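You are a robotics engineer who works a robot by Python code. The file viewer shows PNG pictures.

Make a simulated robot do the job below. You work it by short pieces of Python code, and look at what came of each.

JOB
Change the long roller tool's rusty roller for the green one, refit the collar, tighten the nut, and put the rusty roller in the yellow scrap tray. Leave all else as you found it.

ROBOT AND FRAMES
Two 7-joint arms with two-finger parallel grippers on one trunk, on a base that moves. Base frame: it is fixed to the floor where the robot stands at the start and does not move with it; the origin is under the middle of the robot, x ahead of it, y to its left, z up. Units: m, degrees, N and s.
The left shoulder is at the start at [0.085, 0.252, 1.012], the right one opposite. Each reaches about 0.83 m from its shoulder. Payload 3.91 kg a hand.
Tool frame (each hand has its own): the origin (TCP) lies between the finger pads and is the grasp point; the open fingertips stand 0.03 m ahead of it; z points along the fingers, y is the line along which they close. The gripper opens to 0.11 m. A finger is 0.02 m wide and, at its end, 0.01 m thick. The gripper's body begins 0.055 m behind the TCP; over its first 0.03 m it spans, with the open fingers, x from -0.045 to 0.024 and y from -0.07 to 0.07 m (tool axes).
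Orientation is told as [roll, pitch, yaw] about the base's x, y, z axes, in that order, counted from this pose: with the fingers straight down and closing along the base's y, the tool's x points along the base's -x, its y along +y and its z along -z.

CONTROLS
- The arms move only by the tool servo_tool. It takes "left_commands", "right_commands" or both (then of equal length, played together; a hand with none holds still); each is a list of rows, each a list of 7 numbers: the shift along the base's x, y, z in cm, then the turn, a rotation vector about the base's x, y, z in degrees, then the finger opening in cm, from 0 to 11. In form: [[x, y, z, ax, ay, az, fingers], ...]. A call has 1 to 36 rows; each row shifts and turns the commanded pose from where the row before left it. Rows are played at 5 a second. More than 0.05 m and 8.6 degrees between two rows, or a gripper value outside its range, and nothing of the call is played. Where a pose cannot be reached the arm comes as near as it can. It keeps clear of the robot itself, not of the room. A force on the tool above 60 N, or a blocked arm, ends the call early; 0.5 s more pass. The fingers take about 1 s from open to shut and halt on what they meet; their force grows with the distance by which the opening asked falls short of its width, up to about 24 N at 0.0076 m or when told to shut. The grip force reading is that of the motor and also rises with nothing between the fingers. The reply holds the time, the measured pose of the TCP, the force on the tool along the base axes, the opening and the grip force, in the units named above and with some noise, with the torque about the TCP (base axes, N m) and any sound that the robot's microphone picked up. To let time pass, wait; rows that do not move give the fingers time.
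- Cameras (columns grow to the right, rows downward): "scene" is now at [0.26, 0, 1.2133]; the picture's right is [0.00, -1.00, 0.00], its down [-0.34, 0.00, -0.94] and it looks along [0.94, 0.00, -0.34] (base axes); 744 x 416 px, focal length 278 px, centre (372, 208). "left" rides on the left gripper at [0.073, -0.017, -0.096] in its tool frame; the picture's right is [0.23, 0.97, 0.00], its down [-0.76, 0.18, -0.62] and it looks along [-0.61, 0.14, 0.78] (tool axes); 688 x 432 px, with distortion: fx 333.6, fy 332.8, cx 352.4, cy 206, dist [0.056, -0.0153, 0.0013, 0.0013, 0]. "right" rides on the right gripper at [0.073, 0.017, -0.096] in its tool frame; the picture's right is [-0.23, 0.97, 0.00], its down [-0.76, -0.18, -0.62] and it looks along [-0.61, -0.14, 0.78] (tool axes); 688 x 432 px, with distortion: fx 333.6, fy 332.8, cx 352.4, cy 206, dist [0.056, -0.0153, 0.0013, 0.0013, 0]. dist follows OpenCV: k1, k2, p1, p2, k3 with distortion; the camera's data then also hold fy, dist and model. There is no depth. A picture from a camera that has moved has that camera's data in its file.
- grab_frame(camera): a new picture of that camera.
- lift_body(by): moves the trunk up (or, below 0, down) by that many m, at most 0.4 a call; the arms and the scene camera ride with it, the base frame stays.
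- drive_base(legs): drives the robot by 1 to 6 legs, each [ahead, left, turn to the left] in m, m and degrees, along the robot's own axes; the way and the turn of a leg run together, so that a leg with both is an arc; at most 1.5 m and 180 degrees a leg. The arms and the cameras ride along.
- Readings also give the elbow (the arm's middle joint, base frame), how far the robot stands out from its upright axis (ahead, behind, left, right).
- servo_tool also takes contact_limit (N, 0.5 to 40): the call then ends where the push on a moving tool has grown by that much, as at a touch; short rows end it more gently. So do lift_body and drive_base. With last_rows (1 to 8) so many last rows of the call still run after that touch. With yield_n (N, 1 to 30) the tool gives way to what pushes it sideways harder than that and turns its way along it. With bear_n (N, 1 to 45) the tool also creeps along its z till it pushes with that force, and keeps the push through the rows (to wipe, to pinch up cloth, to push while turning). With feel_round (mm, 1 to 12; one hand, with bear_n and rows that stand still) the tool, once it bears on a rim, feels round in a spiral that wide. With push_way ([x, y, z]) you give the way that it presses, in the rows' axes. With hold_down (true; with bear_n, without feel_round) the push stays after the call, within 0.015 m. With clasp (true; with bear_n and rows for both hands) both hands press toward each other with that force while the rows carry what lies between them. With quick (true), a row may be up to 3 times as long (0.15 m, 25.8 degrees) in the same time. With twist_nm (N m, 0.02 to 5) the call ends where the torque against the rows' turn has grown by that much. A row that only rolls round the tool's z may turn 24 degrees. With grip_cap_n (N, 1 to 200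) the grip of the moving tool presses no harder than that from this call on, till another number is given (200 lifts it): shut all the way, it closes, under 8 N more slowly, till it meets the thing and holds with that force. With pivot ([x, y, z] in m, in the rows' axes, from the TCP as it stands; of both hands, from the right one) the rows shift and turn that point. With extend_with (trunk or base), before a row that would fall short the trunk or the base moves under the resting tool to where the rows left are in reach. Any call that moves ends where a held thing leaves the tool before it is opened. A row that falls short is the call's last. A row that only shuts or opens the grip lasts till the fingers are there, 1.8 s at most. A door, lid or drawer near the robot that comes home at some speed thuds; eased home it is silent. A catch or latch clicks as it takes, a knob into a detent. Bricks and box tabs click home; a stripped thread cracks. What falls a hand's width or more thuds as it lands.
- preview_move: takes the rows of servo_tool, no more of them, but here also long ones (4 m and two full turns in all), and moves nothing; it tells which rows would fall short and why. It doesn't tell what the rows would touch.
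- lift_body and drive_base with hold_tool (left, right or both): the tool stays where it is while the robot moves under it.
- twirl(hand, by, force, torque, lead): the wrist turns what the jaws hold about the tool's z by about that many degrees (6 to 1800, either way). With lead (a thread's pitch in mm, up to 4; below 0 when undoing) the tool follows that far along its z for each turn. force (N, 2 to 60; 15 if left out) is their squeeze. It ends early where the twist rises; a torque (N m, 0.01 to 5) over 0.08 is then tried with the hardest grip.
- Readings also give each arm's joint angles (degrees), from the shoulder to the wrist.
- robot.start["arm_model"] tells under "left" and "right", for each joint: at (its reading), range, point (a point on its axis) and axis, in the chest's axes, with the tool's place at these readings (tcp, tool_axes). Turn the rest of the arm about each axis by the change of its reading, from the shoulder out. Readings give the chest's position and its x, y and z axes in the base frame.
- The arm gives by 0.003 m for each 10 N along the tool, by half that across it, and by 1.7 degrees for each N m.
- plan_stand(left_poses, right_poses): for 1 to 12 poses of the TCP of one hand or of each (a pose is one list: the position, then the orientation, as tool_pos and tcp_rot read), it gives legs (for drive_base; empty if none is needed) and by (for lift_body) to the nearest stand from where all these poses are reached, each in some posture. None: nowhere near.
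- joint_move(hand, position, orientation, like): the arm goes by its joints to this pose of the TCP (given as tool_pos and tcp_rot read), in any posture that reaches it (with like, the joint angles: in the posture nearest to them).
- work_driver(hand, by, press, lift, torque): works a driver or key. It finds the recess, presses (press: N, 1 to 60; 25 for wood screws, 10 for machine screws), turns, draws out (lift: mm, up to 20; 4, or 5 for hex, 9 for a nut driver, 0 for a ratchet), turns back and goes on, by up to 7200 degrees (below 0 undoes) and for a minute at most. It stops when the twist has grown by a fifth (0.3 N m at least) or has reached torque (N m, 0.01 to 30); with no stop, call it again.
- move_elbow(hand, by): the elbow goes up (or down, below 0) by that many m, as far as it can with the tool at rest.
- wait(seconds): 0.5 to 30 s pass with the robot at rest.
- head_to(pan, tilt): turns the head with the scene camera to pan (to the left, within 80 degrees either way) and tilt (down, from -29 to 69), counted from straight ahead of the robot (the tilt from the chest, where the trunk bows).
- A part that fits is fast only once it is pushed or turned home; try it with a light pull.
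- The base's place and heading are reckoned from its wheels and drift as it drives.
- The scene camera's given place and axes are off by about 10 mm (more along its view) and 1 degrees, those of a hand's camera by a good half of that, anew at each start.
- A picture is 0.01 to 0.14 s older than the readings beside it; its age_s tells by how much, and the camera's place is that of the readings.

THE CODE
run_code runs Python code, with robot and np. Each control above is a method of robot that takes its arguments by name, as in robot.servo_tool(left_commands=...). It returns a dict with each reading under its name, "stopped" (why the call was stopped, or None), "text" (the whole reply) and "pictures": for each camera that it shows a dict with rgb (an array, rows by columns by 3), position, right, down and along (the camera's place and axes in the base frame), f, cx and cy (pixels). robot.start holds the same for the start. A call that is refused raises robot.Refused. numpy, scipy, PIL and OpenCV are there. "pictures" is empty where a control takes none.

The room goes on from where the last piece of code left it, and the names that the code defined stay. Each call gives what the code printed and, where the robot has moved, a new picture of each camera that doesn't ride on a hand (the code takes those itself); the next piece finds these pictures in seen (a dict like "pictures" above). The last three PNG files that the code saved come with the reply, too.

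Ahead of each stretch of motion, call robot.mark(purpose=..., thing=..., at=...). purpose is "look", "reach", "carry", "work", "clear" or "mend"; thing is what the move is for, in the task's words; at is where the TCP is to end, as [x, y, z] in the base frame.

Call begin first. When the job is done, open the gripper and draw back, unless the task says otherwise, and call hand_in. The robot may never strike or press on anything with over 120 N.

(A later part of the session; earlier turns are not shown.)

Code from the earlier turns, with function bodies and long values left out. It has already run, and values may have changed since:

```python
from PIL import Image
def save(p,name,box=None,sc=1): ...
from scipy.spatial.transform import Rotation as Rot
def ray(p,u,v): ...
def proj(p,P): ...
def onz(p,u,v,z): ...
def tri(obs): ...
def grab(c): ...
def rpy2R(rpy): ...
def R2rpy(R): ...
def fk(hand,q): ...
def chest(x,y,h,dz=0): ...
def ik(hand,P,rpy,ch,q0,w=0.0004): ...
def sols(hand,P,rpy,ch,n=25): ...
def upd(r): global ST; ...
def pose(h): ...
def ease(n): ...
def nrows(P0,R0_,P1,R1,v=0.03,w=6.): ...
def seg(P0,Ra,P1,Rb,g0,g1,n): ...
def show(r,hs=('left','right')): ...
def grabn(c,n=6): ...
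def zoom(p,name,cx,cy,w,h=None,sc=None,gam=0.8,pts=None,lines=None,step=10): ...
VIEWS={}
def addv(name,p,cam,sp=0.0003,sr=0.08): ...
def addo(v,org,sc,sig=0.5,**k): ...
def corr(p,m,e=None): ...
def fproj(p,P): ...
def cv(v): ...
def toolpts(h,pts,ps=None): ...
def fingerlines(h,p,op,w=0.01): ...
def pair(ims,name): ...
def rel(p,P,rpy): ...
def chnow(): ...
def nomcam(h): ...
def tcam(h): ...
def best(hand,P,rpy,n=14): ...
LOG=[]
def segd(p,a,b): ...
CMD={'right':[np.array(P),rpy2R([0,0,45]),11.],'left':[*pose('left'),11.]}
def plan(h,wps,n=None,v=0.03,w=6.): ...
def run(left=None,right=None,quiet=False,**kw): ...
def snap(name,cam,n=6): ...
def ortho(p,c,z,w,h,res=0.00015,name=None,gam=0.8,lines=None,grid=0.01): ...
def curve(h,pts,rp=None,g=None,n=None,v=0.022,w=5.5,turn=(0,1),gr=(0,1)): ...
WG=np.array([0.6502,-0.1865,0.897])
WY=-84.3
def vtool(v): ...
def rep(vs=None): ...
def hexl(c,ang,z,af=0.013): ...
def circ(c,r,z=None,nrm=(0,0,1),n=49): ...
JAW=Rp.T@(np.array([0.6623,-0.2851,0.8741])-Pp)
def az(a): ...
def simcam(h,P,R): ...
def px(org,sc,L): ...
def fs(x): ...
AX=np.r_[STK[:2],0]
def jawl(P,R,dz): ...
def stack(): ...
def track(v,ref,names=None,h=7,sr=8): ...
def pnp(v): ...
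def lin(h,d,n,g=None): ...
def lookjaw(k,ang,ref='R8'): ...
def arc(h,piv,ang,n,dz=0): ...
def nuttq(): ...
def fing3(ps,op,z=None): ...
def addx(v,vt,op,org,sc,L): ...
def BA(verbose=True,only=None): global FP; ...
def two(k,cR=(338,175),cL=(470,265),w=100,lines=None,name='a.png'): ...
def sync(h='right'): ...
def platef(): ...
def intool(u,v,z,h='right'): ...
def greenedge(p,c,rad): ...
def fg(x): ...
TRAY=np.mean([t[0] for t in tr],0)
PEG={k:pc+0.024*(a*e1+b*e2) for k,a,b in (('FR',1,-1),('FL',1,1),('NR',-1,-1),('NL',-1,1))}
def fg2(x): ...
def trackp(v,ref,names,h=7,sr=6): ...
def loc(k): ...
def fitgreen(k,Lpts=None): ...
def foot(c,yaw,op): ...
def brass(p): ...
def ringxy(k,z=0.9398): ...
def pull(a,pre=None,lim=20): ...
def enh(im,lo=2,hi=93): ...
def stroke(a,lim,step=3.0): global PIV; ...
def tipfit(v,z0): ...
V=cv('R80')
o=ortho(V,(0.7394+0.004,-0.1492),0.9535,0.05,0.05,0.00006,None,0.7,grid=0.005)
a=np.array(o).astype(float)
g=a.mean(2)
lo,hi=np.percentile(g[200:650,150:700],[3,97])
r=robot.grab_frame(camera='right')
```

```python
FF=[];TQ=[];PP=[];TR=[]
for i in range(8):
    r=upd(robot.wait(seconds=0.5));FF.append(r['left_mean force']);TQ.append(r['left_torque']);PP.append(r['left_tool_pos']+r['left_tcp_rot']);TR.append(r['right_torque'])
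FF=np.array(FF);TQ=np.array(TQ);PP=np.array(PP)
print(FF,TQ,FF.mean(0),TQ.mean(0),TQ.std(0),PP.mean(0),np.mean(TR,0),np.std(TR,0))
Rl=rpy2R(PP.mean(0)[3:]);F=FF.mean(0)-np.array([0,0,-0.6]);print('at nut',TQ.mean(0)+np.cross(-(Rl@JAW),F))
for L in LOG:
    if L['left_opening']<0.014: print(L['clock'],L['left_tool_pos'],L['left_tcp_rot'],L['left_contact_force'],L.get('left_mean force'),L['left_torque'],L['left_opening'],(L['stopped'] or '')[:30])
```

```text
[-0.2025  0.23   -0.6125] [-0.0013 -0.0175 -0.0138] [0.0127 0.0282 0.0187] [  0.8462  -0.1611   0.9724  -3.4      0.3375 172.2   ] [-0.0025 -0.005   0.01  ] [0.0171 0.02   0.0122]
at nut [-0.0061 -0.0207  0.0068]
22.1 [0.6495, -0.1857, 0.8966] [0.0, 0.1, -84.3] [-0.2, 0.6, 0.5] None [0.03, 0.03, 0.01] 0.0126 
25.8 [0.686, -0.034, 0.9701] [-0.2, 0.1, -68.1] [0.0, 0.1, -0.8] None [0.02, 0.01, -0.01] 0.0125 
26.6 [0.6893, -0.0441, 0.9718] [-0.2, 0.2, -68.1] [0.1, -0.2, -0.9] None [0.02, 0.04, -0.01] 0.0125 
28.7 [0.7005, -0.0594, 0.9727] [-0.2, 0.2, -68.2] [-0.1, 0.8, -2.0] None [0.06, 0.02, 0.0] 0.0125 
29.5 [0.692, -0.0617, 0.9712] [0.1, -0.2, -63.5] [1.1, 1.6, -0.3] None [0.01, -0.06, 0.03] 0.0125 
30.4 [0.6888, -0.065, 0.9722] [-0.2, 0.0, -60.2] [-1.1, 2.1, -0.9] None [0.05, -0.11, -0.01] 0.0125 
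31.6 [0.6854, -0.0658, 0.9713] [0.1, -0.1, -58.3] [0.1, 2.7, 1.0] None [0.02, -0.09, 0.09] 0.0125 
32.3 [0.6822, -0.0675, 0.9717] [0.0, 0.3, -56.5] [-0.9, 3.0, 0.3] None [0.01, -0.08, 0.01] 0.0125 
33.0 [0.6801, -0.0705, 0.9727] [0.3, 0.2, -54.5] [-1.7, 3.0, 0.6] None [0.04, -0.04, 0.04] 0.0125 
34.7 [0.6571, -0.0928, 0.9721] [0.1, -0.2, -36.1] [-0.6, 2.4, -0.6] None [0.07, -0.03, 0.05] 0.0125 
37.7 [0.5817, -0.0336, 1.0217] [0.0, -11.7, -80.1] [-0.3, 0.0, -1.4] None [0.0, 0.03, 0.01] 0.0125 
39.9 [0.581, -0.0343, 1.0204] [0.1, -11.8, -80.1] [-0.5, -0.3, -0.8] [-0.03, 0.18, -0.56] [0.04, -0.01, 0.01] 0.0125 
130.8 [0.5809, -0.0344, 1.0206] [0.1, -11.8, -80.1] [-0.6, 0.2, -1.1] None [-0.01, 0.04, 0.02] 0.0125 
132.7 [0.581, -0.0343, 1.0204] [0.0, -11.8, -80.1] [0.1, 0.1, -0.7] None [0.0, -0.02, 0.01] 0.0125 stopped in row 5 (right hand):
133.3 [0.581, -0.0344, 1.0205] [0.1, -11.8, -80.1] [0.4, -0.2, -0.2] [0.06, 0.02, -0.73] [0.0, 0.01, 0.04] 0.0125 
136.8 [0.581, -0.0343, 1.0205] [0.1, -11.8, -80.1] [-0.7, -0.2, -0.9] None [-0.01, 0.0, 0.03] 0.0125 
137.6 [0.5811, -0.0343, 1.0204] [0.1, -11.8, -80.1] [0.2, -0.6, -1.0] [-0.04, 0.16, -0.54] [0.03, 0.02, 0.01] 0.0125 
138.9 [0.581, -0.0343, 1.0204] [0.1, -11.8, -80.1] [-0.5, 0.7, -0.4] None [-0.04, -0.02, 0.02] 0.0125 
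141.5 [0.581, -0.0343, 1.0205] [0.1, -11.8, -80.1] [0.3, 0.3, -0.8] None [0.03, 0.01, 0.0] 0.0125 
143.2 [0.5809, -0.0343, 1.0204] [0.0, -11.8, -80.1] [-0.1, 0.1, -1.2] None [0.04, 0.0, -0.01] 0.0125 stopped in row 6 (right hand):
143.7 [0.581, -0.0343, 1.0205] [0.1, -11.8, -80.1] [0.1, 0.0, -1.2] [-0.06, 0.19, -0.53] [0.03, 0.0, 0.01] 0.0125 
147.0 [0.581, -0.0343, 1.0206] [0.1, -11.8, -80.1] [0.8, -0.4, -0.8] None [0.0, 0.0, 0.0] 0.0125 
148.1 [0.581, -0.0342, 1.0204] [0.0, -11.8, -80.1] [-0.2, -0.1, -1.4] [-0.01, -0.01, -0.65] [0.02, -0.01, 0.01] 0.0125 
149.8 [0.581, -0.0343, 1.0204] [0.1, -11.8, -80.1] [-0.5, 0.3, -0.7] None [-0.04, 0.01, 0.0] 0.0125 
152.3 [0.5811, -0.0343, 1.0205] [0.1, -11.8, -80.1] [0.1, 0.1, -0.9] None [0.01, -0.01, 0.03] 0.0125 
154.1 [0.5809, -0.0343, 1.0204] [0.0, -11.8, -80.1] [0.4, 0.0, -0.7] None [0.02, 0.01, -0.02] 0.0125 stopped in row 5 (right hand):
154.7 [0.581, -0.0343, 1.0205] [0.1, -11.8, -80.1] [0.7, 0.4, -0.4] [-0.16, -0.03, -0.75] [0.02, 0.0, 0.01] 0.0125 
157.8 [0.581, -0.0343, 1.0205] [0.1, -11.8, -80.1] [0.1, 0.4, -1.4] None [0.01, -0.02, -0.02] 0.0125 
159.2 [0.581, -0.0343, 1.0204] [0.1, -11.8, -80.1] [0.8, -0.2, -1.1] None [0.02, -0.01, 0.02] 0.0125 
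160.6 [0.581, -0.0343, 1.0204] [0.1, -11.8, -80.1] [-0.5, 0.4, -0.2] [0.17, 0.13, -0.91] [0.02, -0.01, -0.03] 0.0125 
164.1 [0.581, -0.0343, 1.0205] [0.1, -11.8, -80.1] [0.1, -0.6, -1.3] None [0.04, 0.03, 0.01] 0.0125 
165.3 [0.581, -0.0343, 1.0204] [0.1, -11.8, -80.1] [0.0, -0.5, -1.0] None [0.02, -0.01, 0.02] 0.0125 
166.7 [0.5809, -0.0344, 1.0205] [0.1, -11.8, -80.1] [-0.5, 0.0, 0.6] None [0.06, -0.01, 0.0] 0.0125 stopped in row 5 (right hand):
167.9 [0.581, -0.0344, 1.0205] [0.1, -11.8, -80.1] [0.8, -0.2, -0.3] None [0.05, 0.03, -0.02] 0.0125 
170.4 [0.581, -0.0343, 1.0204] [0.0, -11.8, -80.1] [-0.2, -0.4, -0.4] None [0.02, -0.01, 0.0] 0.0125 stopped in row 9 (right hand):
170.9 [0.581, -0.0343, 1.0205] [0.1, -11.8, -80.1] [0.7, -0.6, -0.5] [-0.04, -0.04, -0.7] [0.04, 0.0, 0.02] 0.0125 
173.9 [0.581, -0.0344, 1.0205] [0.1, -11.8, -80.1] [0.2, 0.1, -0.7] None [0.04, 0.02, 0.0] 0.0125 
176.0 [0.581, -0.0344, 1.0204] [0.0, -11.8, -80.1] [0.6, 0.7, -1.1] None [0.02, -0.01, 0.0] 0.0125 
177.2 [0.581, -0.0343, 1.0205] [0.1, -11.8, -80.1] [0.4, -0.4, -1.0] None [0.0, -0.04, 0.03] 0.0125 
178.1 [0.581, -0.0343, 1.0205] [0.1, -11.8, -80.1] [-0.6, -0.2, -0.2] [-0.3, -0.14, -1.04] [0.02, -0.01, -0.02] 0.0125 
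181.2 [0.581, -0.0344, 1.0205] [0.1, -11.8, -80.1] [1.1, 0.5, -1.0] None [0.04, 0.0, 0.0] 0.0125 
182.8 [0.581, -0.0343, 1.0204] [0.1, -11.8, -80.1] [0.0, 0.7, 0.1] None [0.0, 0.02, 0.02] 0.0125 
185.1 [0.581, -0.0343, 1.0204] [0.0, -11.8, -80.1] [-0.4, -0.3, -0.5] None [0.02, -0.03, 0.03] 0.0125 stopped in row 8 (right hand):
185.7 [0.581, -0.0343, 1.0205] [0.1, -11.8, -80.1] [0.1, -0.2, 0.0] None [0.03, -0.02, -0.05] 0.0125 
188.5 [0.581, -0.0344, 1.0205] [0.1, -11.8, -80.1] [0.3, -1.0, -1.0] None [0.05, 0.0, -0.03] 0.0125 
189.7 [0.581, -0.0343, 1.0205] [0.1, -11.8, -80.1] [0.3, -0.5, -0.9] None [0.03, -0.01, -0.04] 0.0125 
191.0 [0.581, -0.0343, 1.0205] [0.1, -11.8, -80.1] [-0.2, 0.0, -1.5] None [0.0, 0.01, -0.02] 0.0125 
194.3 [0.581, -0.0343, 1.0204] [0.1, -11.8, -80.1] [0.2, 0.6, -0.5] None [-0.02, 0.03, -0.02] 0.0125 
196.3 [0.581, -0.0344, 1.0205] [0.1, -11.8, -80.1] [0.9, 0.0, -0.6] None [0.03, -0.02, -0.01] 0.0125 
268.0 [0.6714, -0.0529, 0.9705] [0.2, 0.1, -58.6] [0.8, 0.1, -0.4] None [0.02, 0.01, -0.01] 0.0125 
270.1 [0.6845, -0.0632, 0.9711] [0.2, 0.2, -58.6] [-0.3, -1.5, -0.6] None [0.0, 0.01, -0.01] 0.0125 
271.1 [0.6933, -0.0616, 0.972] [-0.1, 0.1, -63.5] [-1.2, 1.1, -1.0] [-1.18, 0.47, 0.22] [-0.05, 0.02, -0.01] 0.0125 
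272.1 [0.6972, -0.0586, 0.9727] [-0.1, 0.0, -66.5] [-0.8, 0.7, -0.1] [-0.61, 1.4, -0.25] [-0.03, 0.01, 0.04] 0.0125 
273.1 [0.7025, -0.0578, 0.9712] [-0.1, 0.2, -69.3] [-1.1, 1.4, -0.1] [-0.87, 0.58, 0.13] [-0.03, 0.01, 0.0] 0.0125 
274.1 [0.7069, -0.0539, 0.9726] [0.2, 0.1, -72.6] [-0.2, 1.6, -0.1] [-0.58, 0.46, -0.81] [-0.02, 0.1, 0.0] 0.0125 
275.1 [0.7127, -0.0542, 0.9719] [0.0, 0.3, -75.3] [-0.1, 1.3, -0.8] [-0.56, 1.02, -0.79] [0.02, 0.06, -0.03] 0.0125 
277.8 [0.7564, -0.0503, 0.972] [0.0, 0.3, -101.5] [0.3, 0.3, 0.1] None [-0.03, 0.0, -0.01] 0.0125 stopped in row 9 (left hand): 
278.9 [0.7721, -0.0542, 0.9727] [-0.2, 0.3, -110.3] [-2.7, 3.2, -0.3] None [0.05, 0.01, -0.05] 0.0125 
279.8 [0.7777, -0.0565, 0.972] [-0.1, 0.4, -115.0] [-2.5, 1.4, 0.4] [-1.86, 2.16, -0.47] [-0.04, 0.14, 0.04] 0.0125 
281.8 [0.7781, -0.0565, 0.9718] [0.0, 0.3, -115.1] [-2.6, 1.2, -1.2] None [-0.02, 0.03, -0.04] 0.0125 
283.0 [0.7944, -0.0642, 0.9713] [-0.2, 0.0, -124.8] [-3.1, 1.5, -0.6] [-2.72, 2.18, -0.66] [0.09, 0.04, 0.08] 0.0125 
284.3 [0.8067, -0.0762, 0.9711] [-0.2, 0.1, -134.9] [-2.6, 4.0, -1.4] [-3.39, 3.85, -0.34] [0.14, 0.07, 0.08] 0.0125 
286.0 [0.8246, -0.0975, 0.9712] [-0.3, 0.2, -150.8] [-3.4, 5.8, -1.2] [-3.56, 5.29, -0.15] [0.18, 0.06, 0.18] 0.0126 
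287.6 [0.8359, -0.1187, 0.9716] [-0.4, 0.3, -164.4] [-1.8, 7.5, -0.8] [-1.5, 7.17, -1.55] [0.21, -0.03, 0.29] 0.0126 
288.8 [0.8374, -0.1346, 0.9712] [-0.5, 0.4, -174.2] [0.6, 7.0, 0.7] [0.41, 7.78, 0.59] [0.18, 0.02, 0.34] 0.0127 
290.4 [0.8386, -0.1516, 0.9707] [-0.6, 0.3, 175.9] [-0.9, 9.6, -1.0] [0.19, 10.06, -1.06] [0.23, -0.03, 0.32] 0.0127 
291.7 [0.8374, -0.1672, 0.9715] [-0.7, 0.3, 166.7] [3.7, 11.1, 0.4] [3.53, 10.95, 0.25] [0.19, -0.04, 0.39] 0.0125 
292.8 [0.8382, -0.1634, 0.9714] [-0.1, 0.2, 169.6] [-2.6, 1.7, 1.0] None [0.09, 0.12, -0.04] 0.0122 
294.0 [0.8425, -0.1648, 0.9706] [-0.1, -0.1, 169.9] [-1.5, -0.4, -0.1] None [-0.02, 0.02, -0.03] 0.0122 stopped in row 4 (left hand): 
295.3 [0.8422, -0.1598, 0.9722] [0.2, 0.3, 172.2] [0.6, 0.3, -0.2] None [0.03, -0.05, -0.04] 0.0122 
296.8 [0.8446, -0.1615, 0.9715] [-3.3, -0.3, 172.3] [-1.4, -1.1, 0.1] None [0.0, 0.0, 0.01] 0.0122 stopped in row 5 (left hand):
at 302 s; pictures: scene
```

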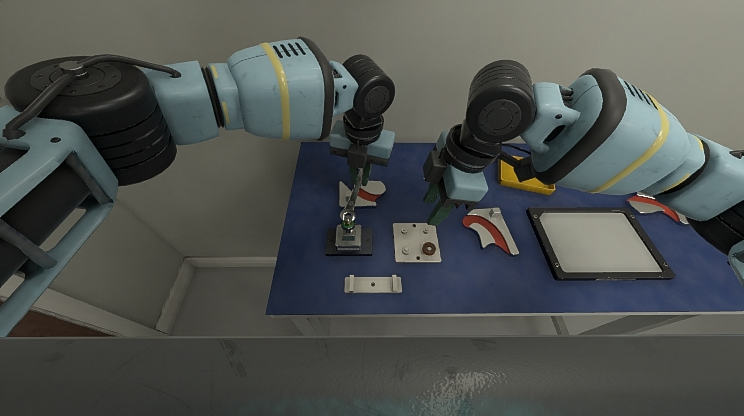

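```python
pr0=snap('R81','right');pl0=snap('L81','left')
CMD['left']=[np.array([0.8458,-0.1612,0.9722]),rpy2R([-3.3,0.0,172.2]),0.0]
P0=CMD['left'][0].copy()
end=P0+np.r_[0.006*az(6.5)[:2],0.013]+np.r_[0.0012*az(-96)[:2],0]
robot.mark(purpose='clear',thing='wrench off the nut',at=[float(x) for x in end])
rows=curve('left',[P0+np.r_[0.001*az(6.5)[:2]+0.0012*az(-96)[:2],0.004],end],[-3.3,0,171.5],0.0,n=6,turn=(0,0.4))
print(np.round(rows,3))
r=run(left=rows,contact_limit=7)
pr=snap('R82','right');pl=snap('L82','left')
pair([zoom(pr0,None,360,255,90,110,sc=7,gam=0.7),zoom(pr,None,360,255,90,110,sc=7,gam=0.7)],'r.png')
pair([zoom(pl0,None,355,150,140,290,sc=4,gam=0.7,step=20),zoom(pl,None,355,150,140,290,sc=4,gam=0.7,step=20)],'l.png')
```

```text
[[ 0.045 -0.034  0.163  0.    -0.    -0.211  0.   ]
 [ 0.089 -0.026  0.235  0.    -0.    -0.308  0.   ]
 [ 0.12  -0.011  0.266  0.    -0.    -0.181  0.   ]
 [ 0.13   0.002  0.262  0.    -0.    -0.     0.   ]
 [ 0.118  0.008  0.223  0.    -0.    -0.     0.   ]
 [ 0.083  0.009  0.151  0.    -0.    -0.     0.   ]]
t 303.4 stopped: None
left [0.851, -0.1617, 0.9841] [-3.3, 0.1, 171.2] F [-0.7, -0.3, 0.2] T [0.01, -0.02, -0.03] open 0.0122 grip 23.8 q [100.7, 4.5, -99.1, 65.4, 89.8, -83.0, -133.6]
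  > left joints allow a turn about the tool's z of: [30.0, -300.0]
  cmd [ 0.8516 -0.1617  0.9852] [ -3.3   0.  171.5] fk [ 0.8501 -0.1613  0.9837] [ -3.17   0.1  171.38] chest [ 0.324  -0.2265  1.2422]
at 303 s; pictures: scene, r.png, l.png
```

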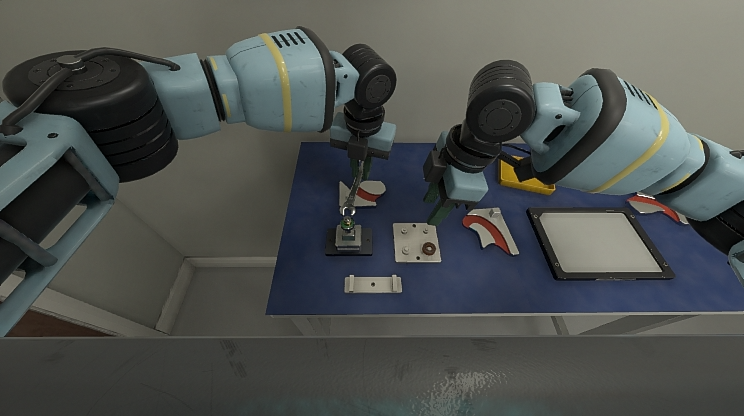

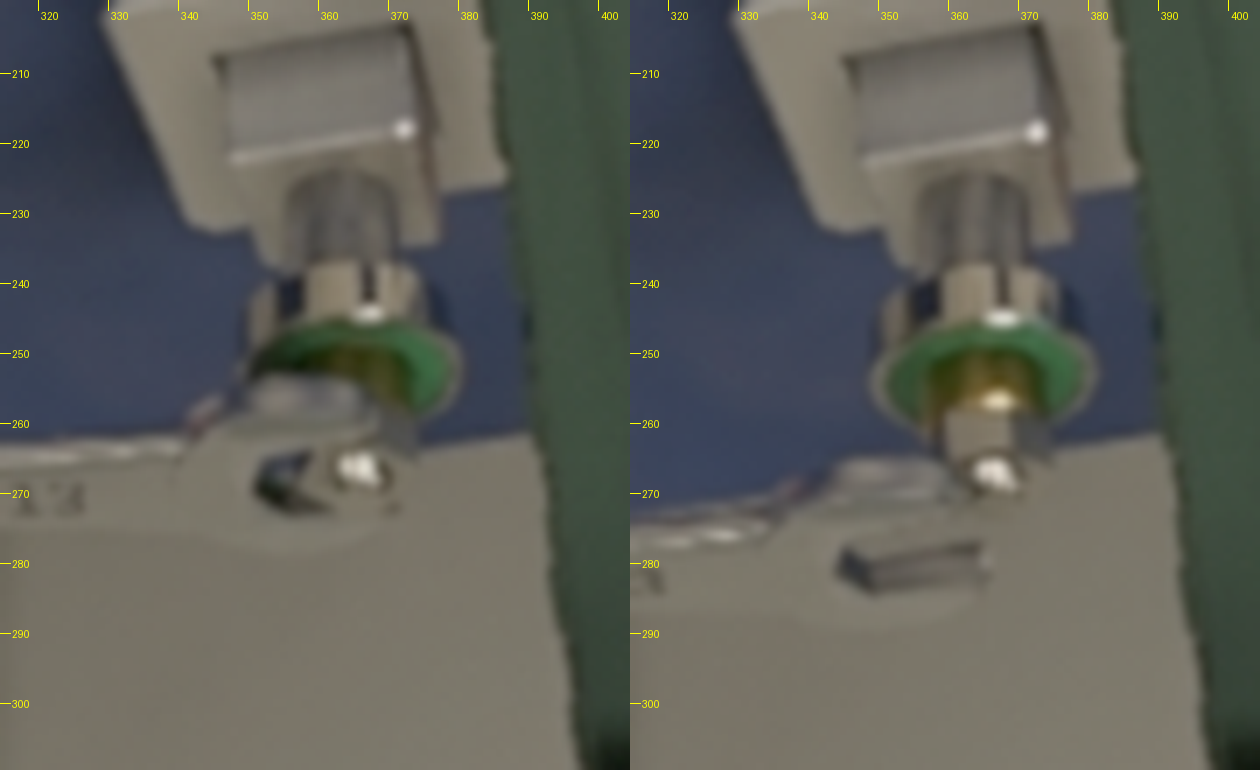

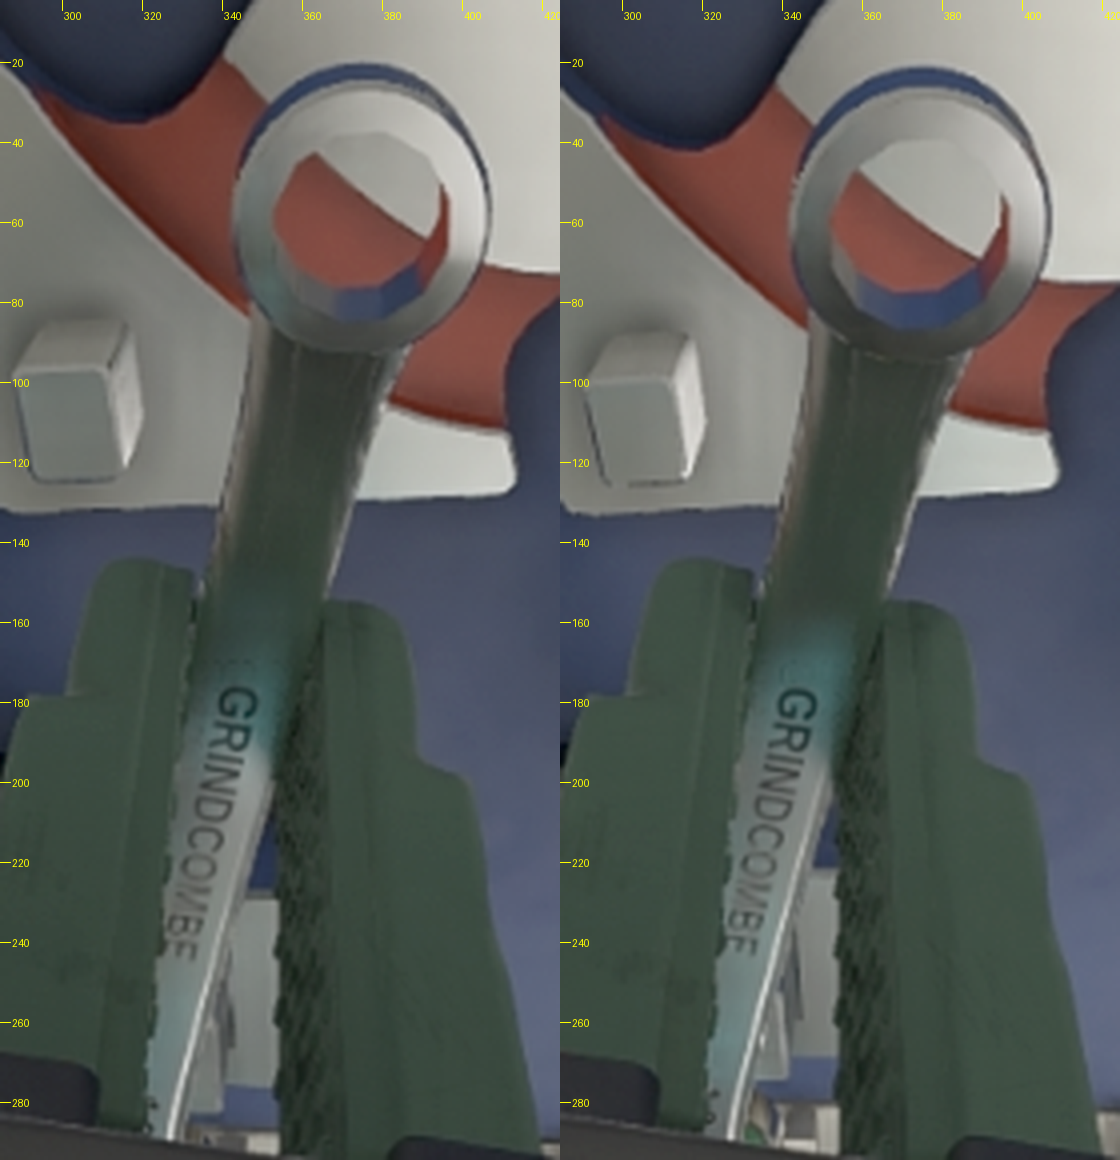

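```python
print(AX)
pr=snap('R82','right',n=24);V=cv('R82')
im=zoom(pr,None,365,257,40,40,sc=18,gam=0.8,step=5)
C=np.array([0.7394,-0.1492])
L=[]
for k in range(6):
    a=6+60*k;p=C+0.0075*az(a)[:2]
    uv=fproj(V,np.array([[*p,0.947],[*p,0.9538]]));print(a,uv.round(1).tolist())
    if 170<a<370: L.append(uv)
print(fproj(V,np.array([[*C,0.940],[*C,0.947],[*C,0.9576]])))
im2=zoom(pr,None,365,257,40,40,sc=18,gam=0.8,step=5,lines=L)
pair([enh(im,2,99),im2],'r.png')
```

```text
[ 0.7391 -0.1496  0.    ]
6 [[356.4, 261.5], [356.8, 268.5]]
66 [[362.1, 264.7], [362.6, 271.7]]
126 [[370.6, 263.4], [371.3, 270.4]]
186 [[373.7, 258.9], [374.4, 265.9]]
246 [[367.9, 255.5], [368.6, 262.5]]
306 [[359.1, 256.8], [359.6, 263.9]]
[[364.414  253.2153]
 [364.9798 260.1825]
 [365.8754 271.1923]]
at 303 s; pictures: r.png
```

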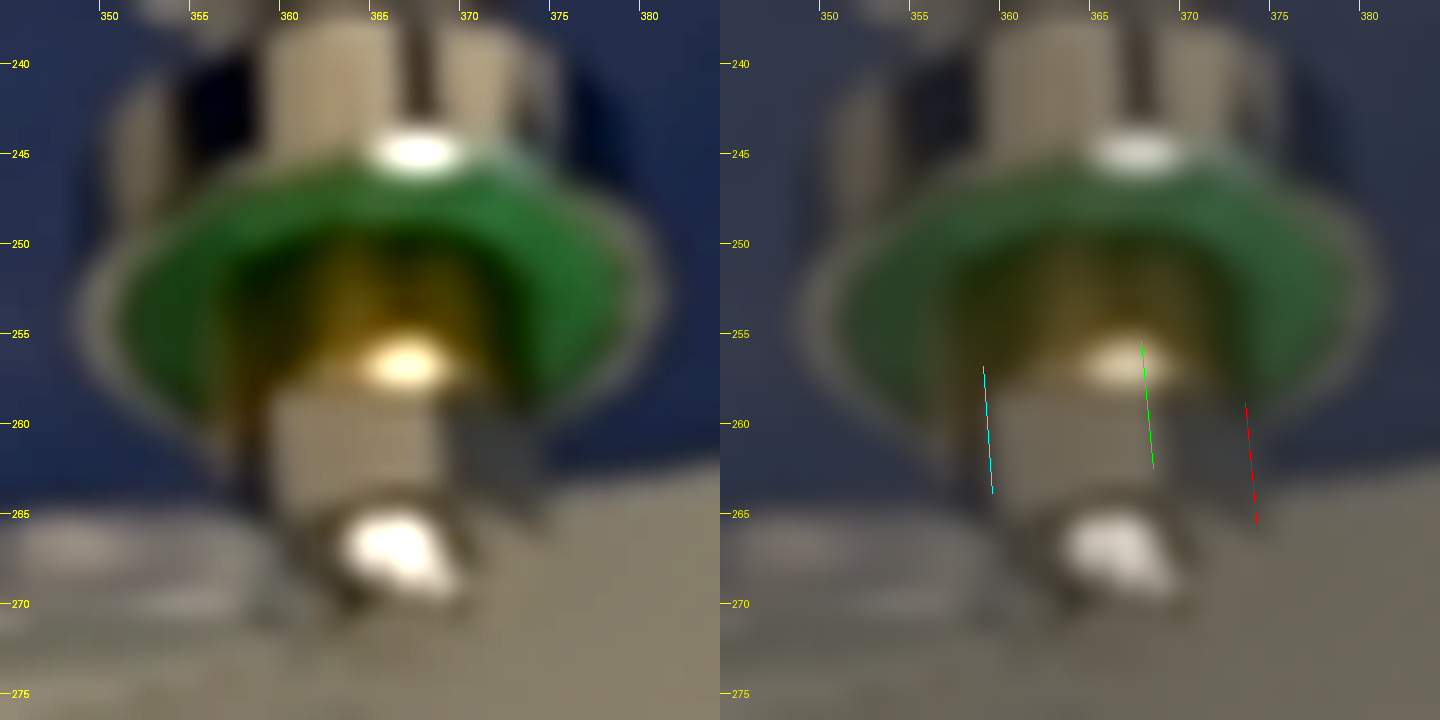

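```python
G=vtool('R30')[0];print(G,PEG,WG,WY,VIEWS['R30']['cmd'][0],VIEWS['R30']['read'][0],CMD['right'][0],CMD['right'][2])
ims=[]
for nm in ('L82','R82'):
    V=cv(nm);top=np.array([G[0],G[1],G[2]-0.022]);uv=fproj(V,top[None])[0];print(nm,uv)
    ims.append(zoom(V,None,uv[0],uv[1],80,80,sc=8,lines=[fproj(V,circ(top,0.014))]))
pair(ims,'z.png');save(cv('R82'),'r.png',sc=2)
n=20
Lr=curve('left',[[0.86,-0.160,1.025],[0.80,-0.10,1.035],[0.69,-0.085,1.02],[0.655,-0.10,0.995]],[-3.3,0,WY],0.0,n=n,turn=(0.04,1.0));QL=curve.Q.copy()
Rr=curve('right',[[0.738,-0.318,1.0],[G[0],G[1],0.96],G+[0,0,0.014]],[0,0,96],3.8,n=n,turn=(0,0.7))
print(np.abs(np.array(Lr)).max(0))
R=CMD['left'][1].copy()
for i,w_ in enumerate(Lr):
    R=Rot.from_rotvec(np.radians(w_[3:6])).as_matrix()@R;print(QL[i+1].round(3),(QL[i+1]+R@JAW).round(3))
print(robot.preview_move(left_commands=Lr,right_commands=Rr)['text'])
```

```text
[ 0.734  -0.318   0.9045] {'FR': array([ 0.7823, -0.3131,  0.8666]), 'FL': array([ 0.7767, -0.2654,  0.8666]), 'NR': array([ 0.7346, -0.3187,  0.8666]), 'NL': array([ 0.729 , -0.271 ,  0.8666])} [ 0.6502 -0.1865  0.897 ] -84.3 [ 0.7329 -0.3182  0.9043] [ 0.7332 -0.3182  0.9044] [ 0.742 -0.305  1.025] 3.8
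L82 [534.1785 261.9154]
R82 [343.4085  15.027 ]
[1.4115 0.673  0.7681 0.     0.     6.7703 0.    ]
[ 0.852 -0.161  0.992] [ 0.753 -0.148  0.971]
[ 0.851 -0.158  1.   ] [ 0.751 -0.149  0.978]
[ 0.846 -0.153  1.007] [ 0.746 -0.152  0.985]
[ 0.839 -0.147  1.012] [ 0.739 -0.155  0.991]
[ 0.83  -0.14   1.017] [ 0.731 -0.158  0.995]
[ 0.819 -0.133  1.02 ] [ 0.723 -0.161  0.998]
[ 0.807 -0.127  1.022] [ 0.714 -0.165  1.   ]
[ 0.795 -0.121  1.023] [ 0.706 -0.169  1.002]
[ 0.781 -0.115  1.023] [ 0.699 -0.173  1.002]
[ 0.767 -0.11   1.023] [ 0.693 -0.178  1.002]
[ 0.753 -0.105  1.022] [ 0.687 -0.182  1.001]
[ 0.739 -0.102  1.02 ] [ 0.682 -0.185  0.999]
[ 0.725 -0.099  1.018] [ 0.678 -0.188  0.997]
[ 0.712 -0.097  1.016] [ 0.675 -0.191  0.994]
[ 0.699 -0.096  1.013] [ 0.672 -0.193  0.991]
[ 0.687 -0.095  1.009] [ 0.67  -0.194  0.988]
[ 0.677 -0.096  1.006] [ 0.669 -0.196  0.985]
[ 0.668 -0.097  1.002] [ 0.667 -0.197  0.981]
[ 0.661 -0.098  0.998] [ 0.667 -0.199  0.977]
[ 0.655 -0.1    0.995] [ 0.667 -0.2    0.974]
every row is in reach
at 303 s; pictures: scene, z.png, r.png
```

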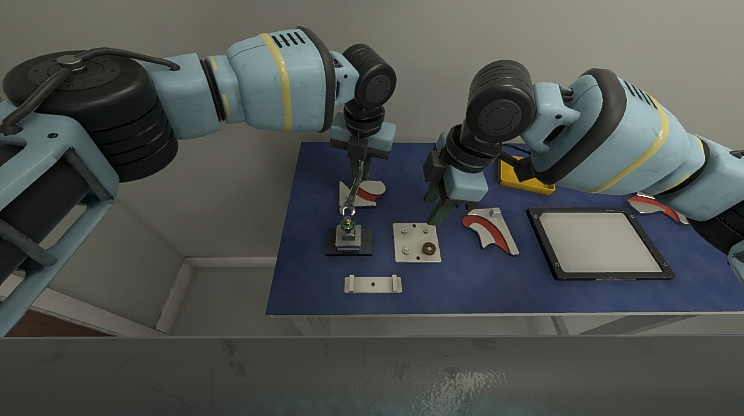

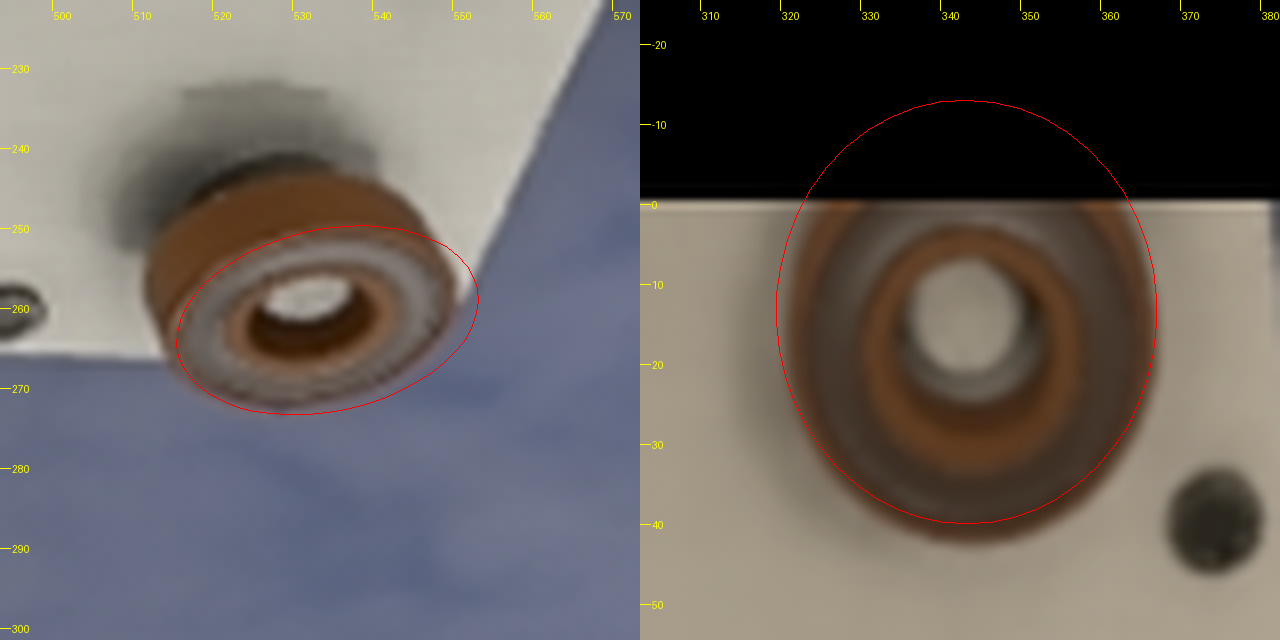

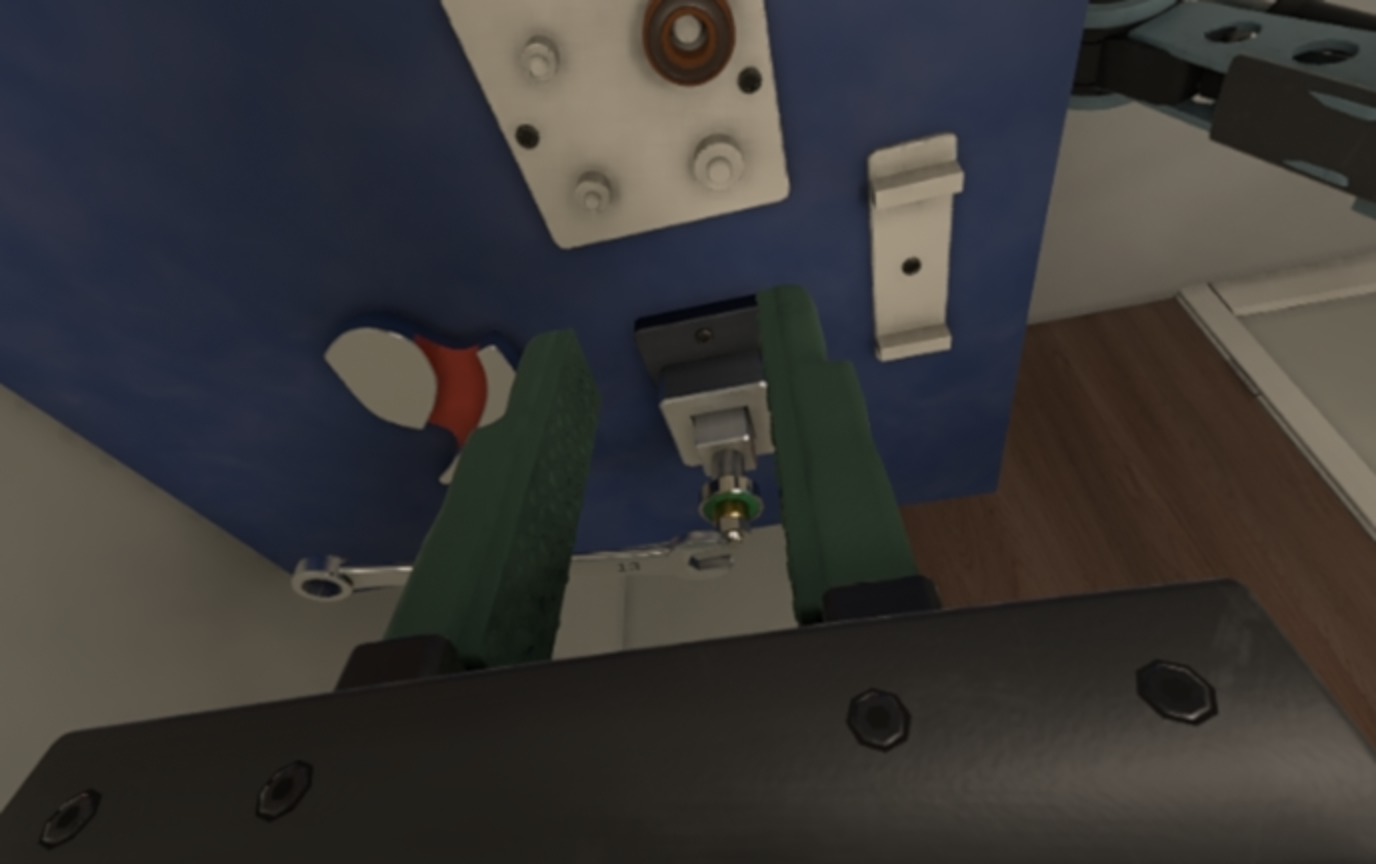

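```python
G=np.array([0.7335,-0.3180,0.9045])
Rr=curve('right',[[0.738,-0.318,1.0],[G[0],G[1],0.97],[G[0],G[1],0.94],G],[0,0,96],3.8,n=n,turn=(0,0.65))
robot.mark(purpose='reach',thing='rusty roller',at=[float(x) for x in G])
r=run(left=Lr,right=Rr)
pr=snap('R83','right');pl=snap('L83','left')
save(pr,'r.png',sc=2);save(pl,'l.png',sc=2)
```

```text
t 307.9 stopped: None
left [0.6559, -0.0992, 0.9947] [-3.7, 0.1, -84.5] F [0.6, 0.0, -0.5] T [0.03, -0.03, 0.0] open 0.0122 grip 24.6 q [103.4, 30.0, -101.1, 119.4, 88.9, -80.4, -1.6]
right [0.7349, -0.3172, 0.905] [0.1, 0.1, 96.3] F [0.3, 0.7, -0.3] T [0.0, 0.0, 0.01] open 0.0373 grip 0.0 q [76.3, 34.9, -83.5, 108.6, 67.0, -88.6, -17.3]
  > left joints allow a turn about the tool's z of: [170.0, -170.0]
  > right joints allow a turn about the tool's z of: [200.0, -160.0]
  cmd [ 0.655 -0.1    0.995] [ -3.3   0.  -84.3] fk [ 0.6563 -0.0999  0.9941] [ -3.51  -0.03 -84.54] chest [ 0.3258 -0.2269  1.2434]
  cmd [ 0.7335 -0.318   0.9045] [ 0.  0. 96.] fk [ 0.7357 -0.3166  0.9039] [ 0.12  0.1  96.26] chest [ 0.3258 -0.2269  1.2434]
at 308 s; pictures: scene, r.png, l.png
```

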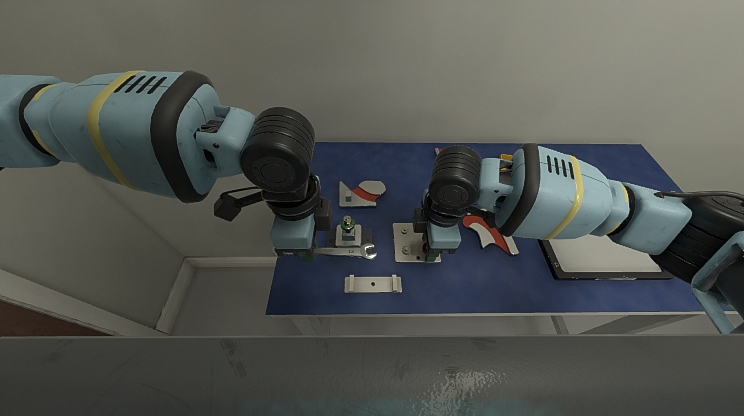

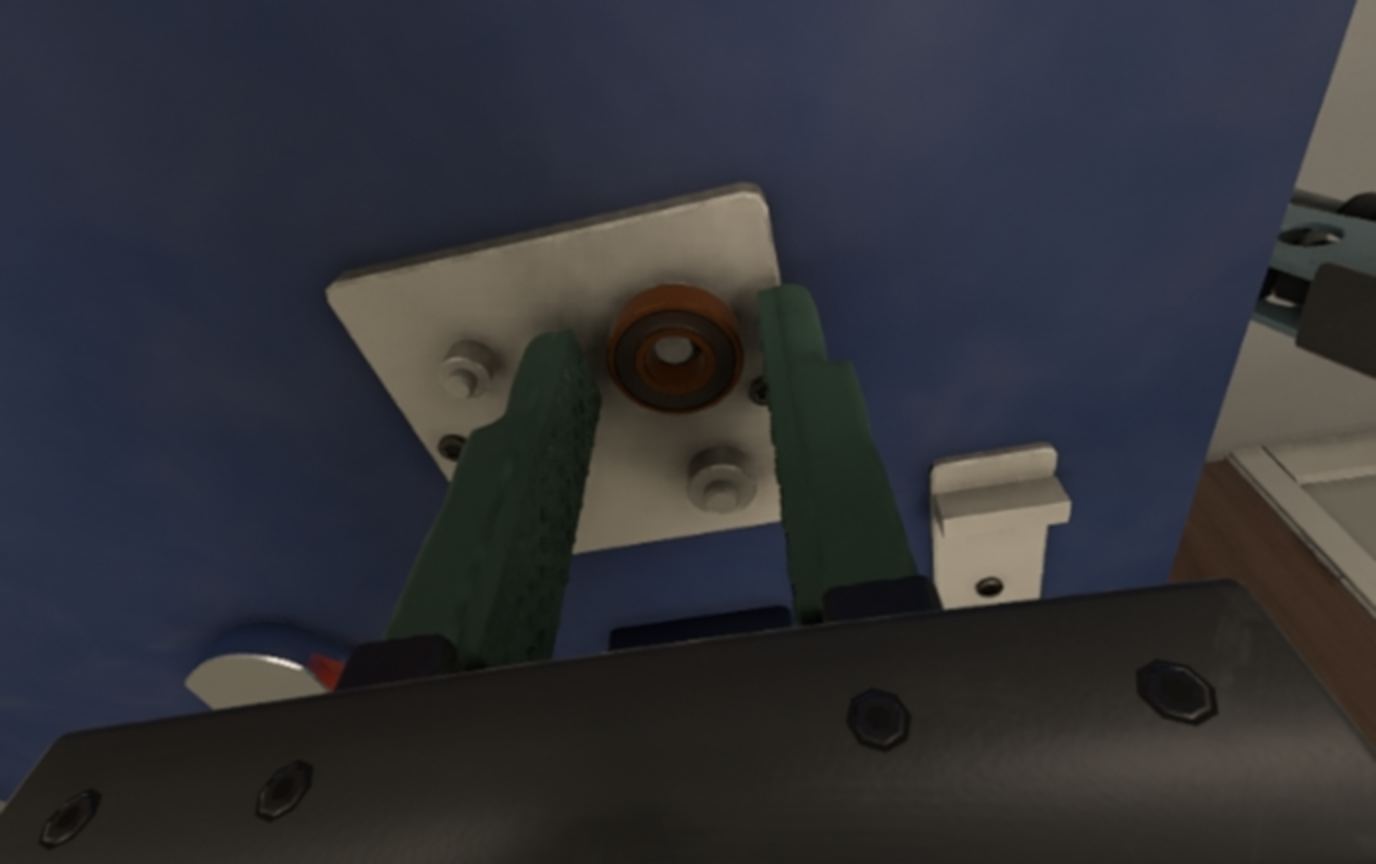

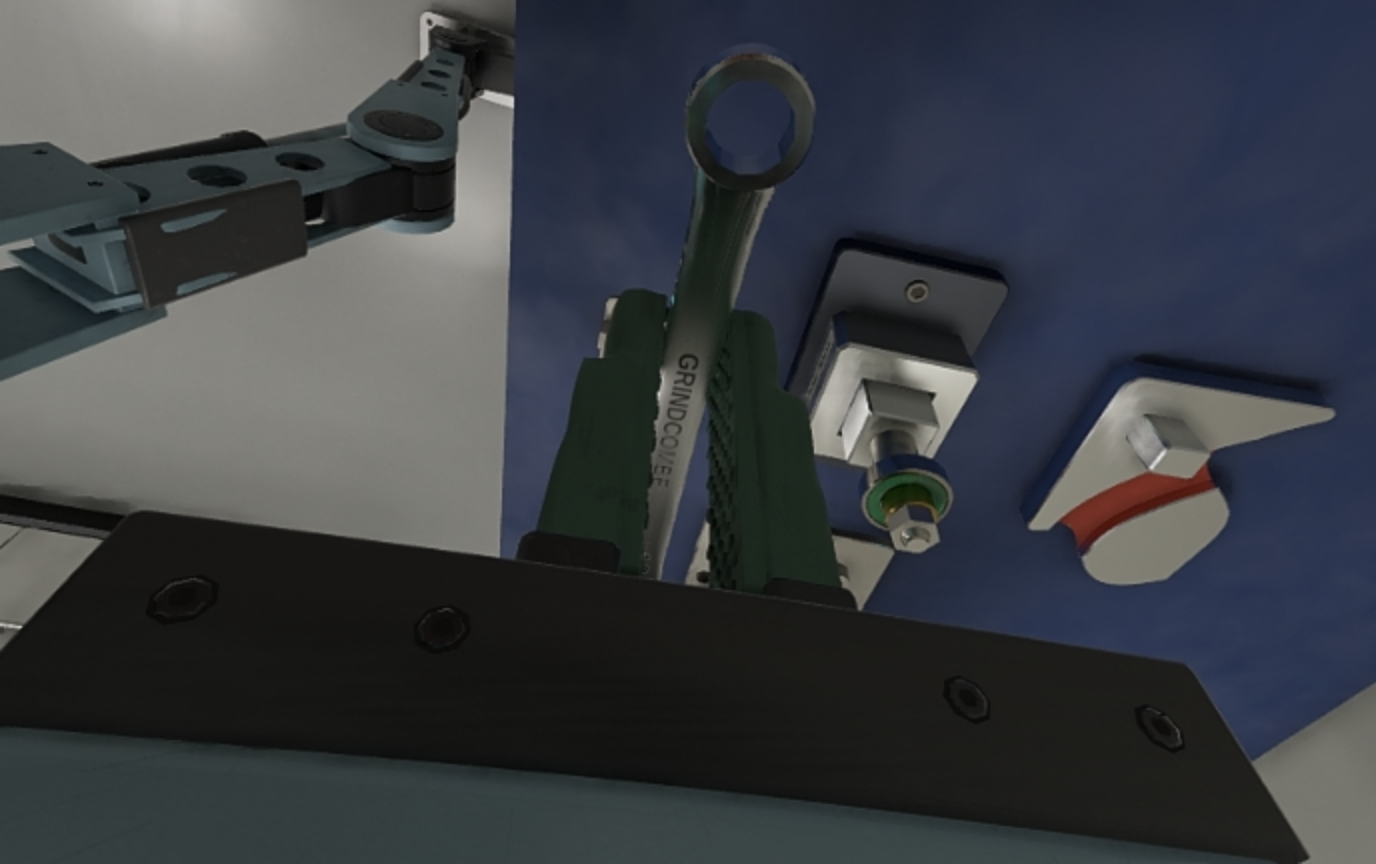

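```python
pl=snap('L83','left',n=20);zoom(pl,'lz.png',450,235,90,100,gam=0.7)
print(TRAY)
T=np.array([0.972,-0.561,0.893])
for yaw,pit in ((50,0),(35,0),(20,0),(35,-6)):
    Rr=curve('right',[G+[0,0,0.06],G+[0.0,0,0.10],[0.85,-0.44,0.98],T+[0,0,0.08],T+[0,0,0.03]],[0,pit,yaw],2.15,n=20,turn=(0.1,0.9))
    Rr2=Rr+lin('right',[0,0,-0.03],3,2.15)
    print(yaw,pit,robot.preview_move(right_commands=Rr2)['text'])
print(curve.Q.round(3))
```

```text
lz.png u=404.5+X/11 v=184.5+Y/11
[ 0.9901 -0.5749  0.8771]
50 0 every row is in reach
35 0 every row is in reach
20 0 every row is in reach
35 -6 every row is in reach
[[ 0.734 -0.318  0.904]
 [ 0.734 -0.318  0.916]
 [ 0.734 -0.319  0.93 ]
 [ 0.738 -0.322  0.946]
 [ 0.746 -0.331  0.961]
 [ 0.759 -0.344  0.97 ]
 [ 0.773 -0.359  0.976]
 [ 0.79  -0.376  0.979]
 [ 0.807 -0.393  0.98 ]
 [ 0.824 -0.411  0.98 ]
 [ 0.842 -0.429  0.979]
 [ 0.859 -0.447  0.977]
 [ 0.877 -0.465  0.974]
 [ 0.893 -0.482  0.971]
 [ 0.91  -0.498  0.967]
 [ 0.925 -0.514  0.963]
 [ 0.939 -0.528  0.957]
 [ 0.952 -0.541  0.951]
 [ 0.962 -0.551  0.943]
 [ 0.969 -0.558  0.934]
 [ 0.972 -0.561  0.923]]
at 308 s; pictures: scene, lz.png
```

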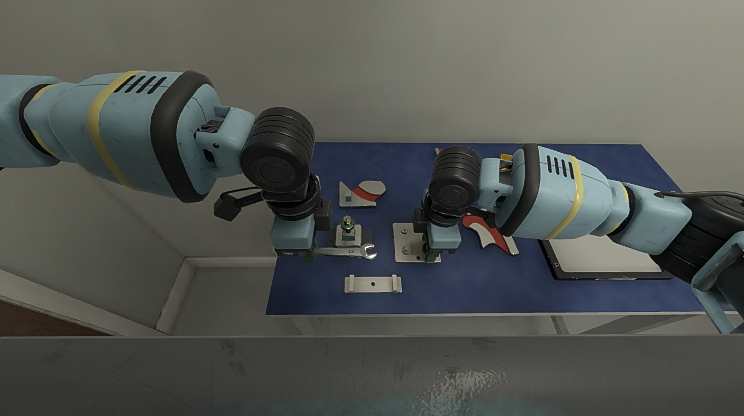

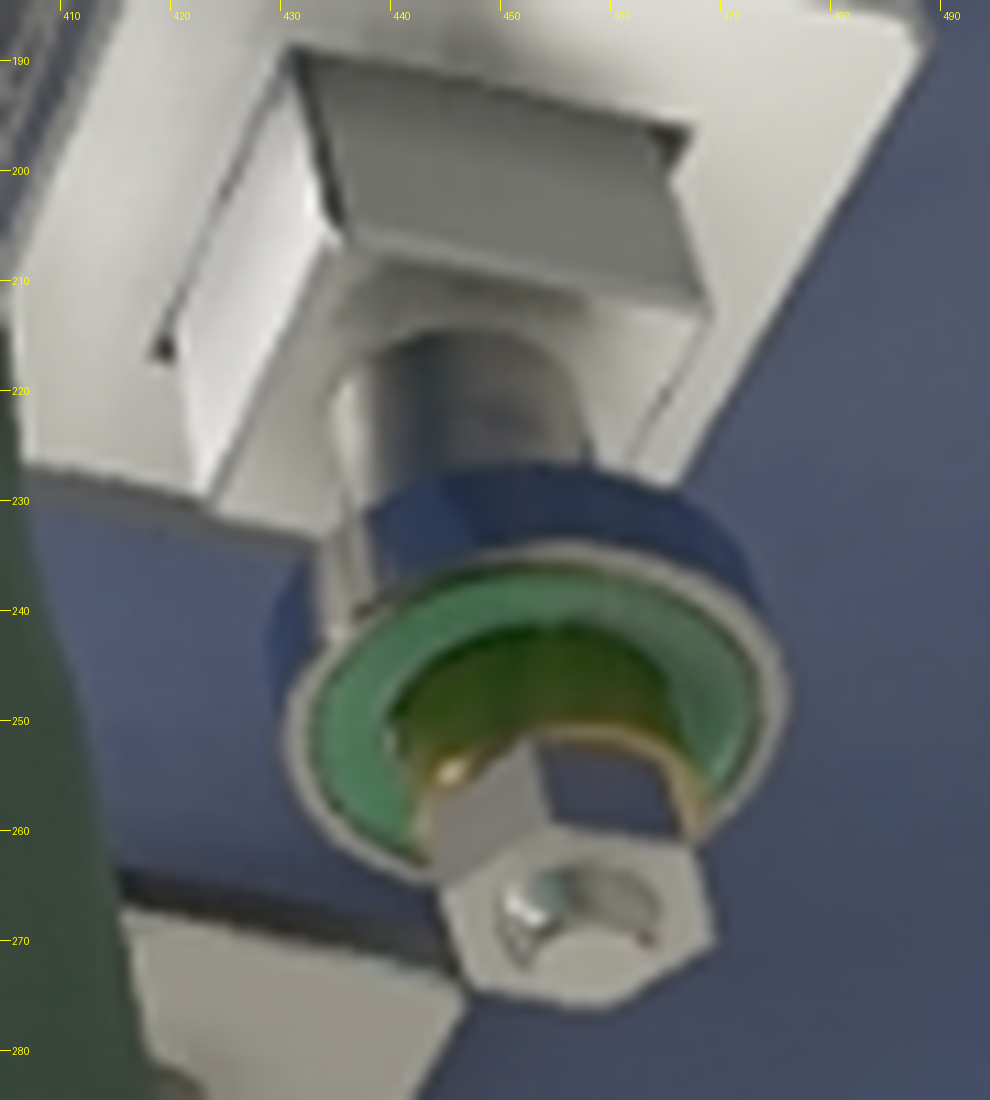

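```python
robot.mark(purpose='reach',thing='rusty roller',at=[float(x) for x in G])
r=run(right=[[0,0,0,0,0,0,3.2],[0,0,0,0,0,0,2.15],[0,0,0,0,0,0,2.15]])
pr=snap('R84','right');zoom(pr,'r.png',338,180,180,140,step=20)
```

```text
t 309.4 stopped: None
right [0.735, -0.3172, 0.9049] [0.1, 0.1, 96.3] F [0.2, -0.8, 1.0] T [-0.03, -0.03, 0.02] open 0.0271 grip 13.5 q [76.3, 34.9, -83.5, 108.6, 67.0, -88.6, -17.3]
  > left_mean force: [0.05, 0.15, -0.75]
  > right_mean force: [-0.16, 0.07, 0.01]
  > right joints allow a turn about the tool's z of: [200.0, -160.0]
  cmd [ 0.7335 -0.318   0.9045] [ 0.  0. 96.] fk [ 0.7357 -0.3167  0.9037] [ 0.12  0.09 96.26] chest [ 0.3258 -0.227   1.2433]
r.png u=247.5+X/6 v=109.5+Y/6
at 309 s; pictures: scene, r.png
```

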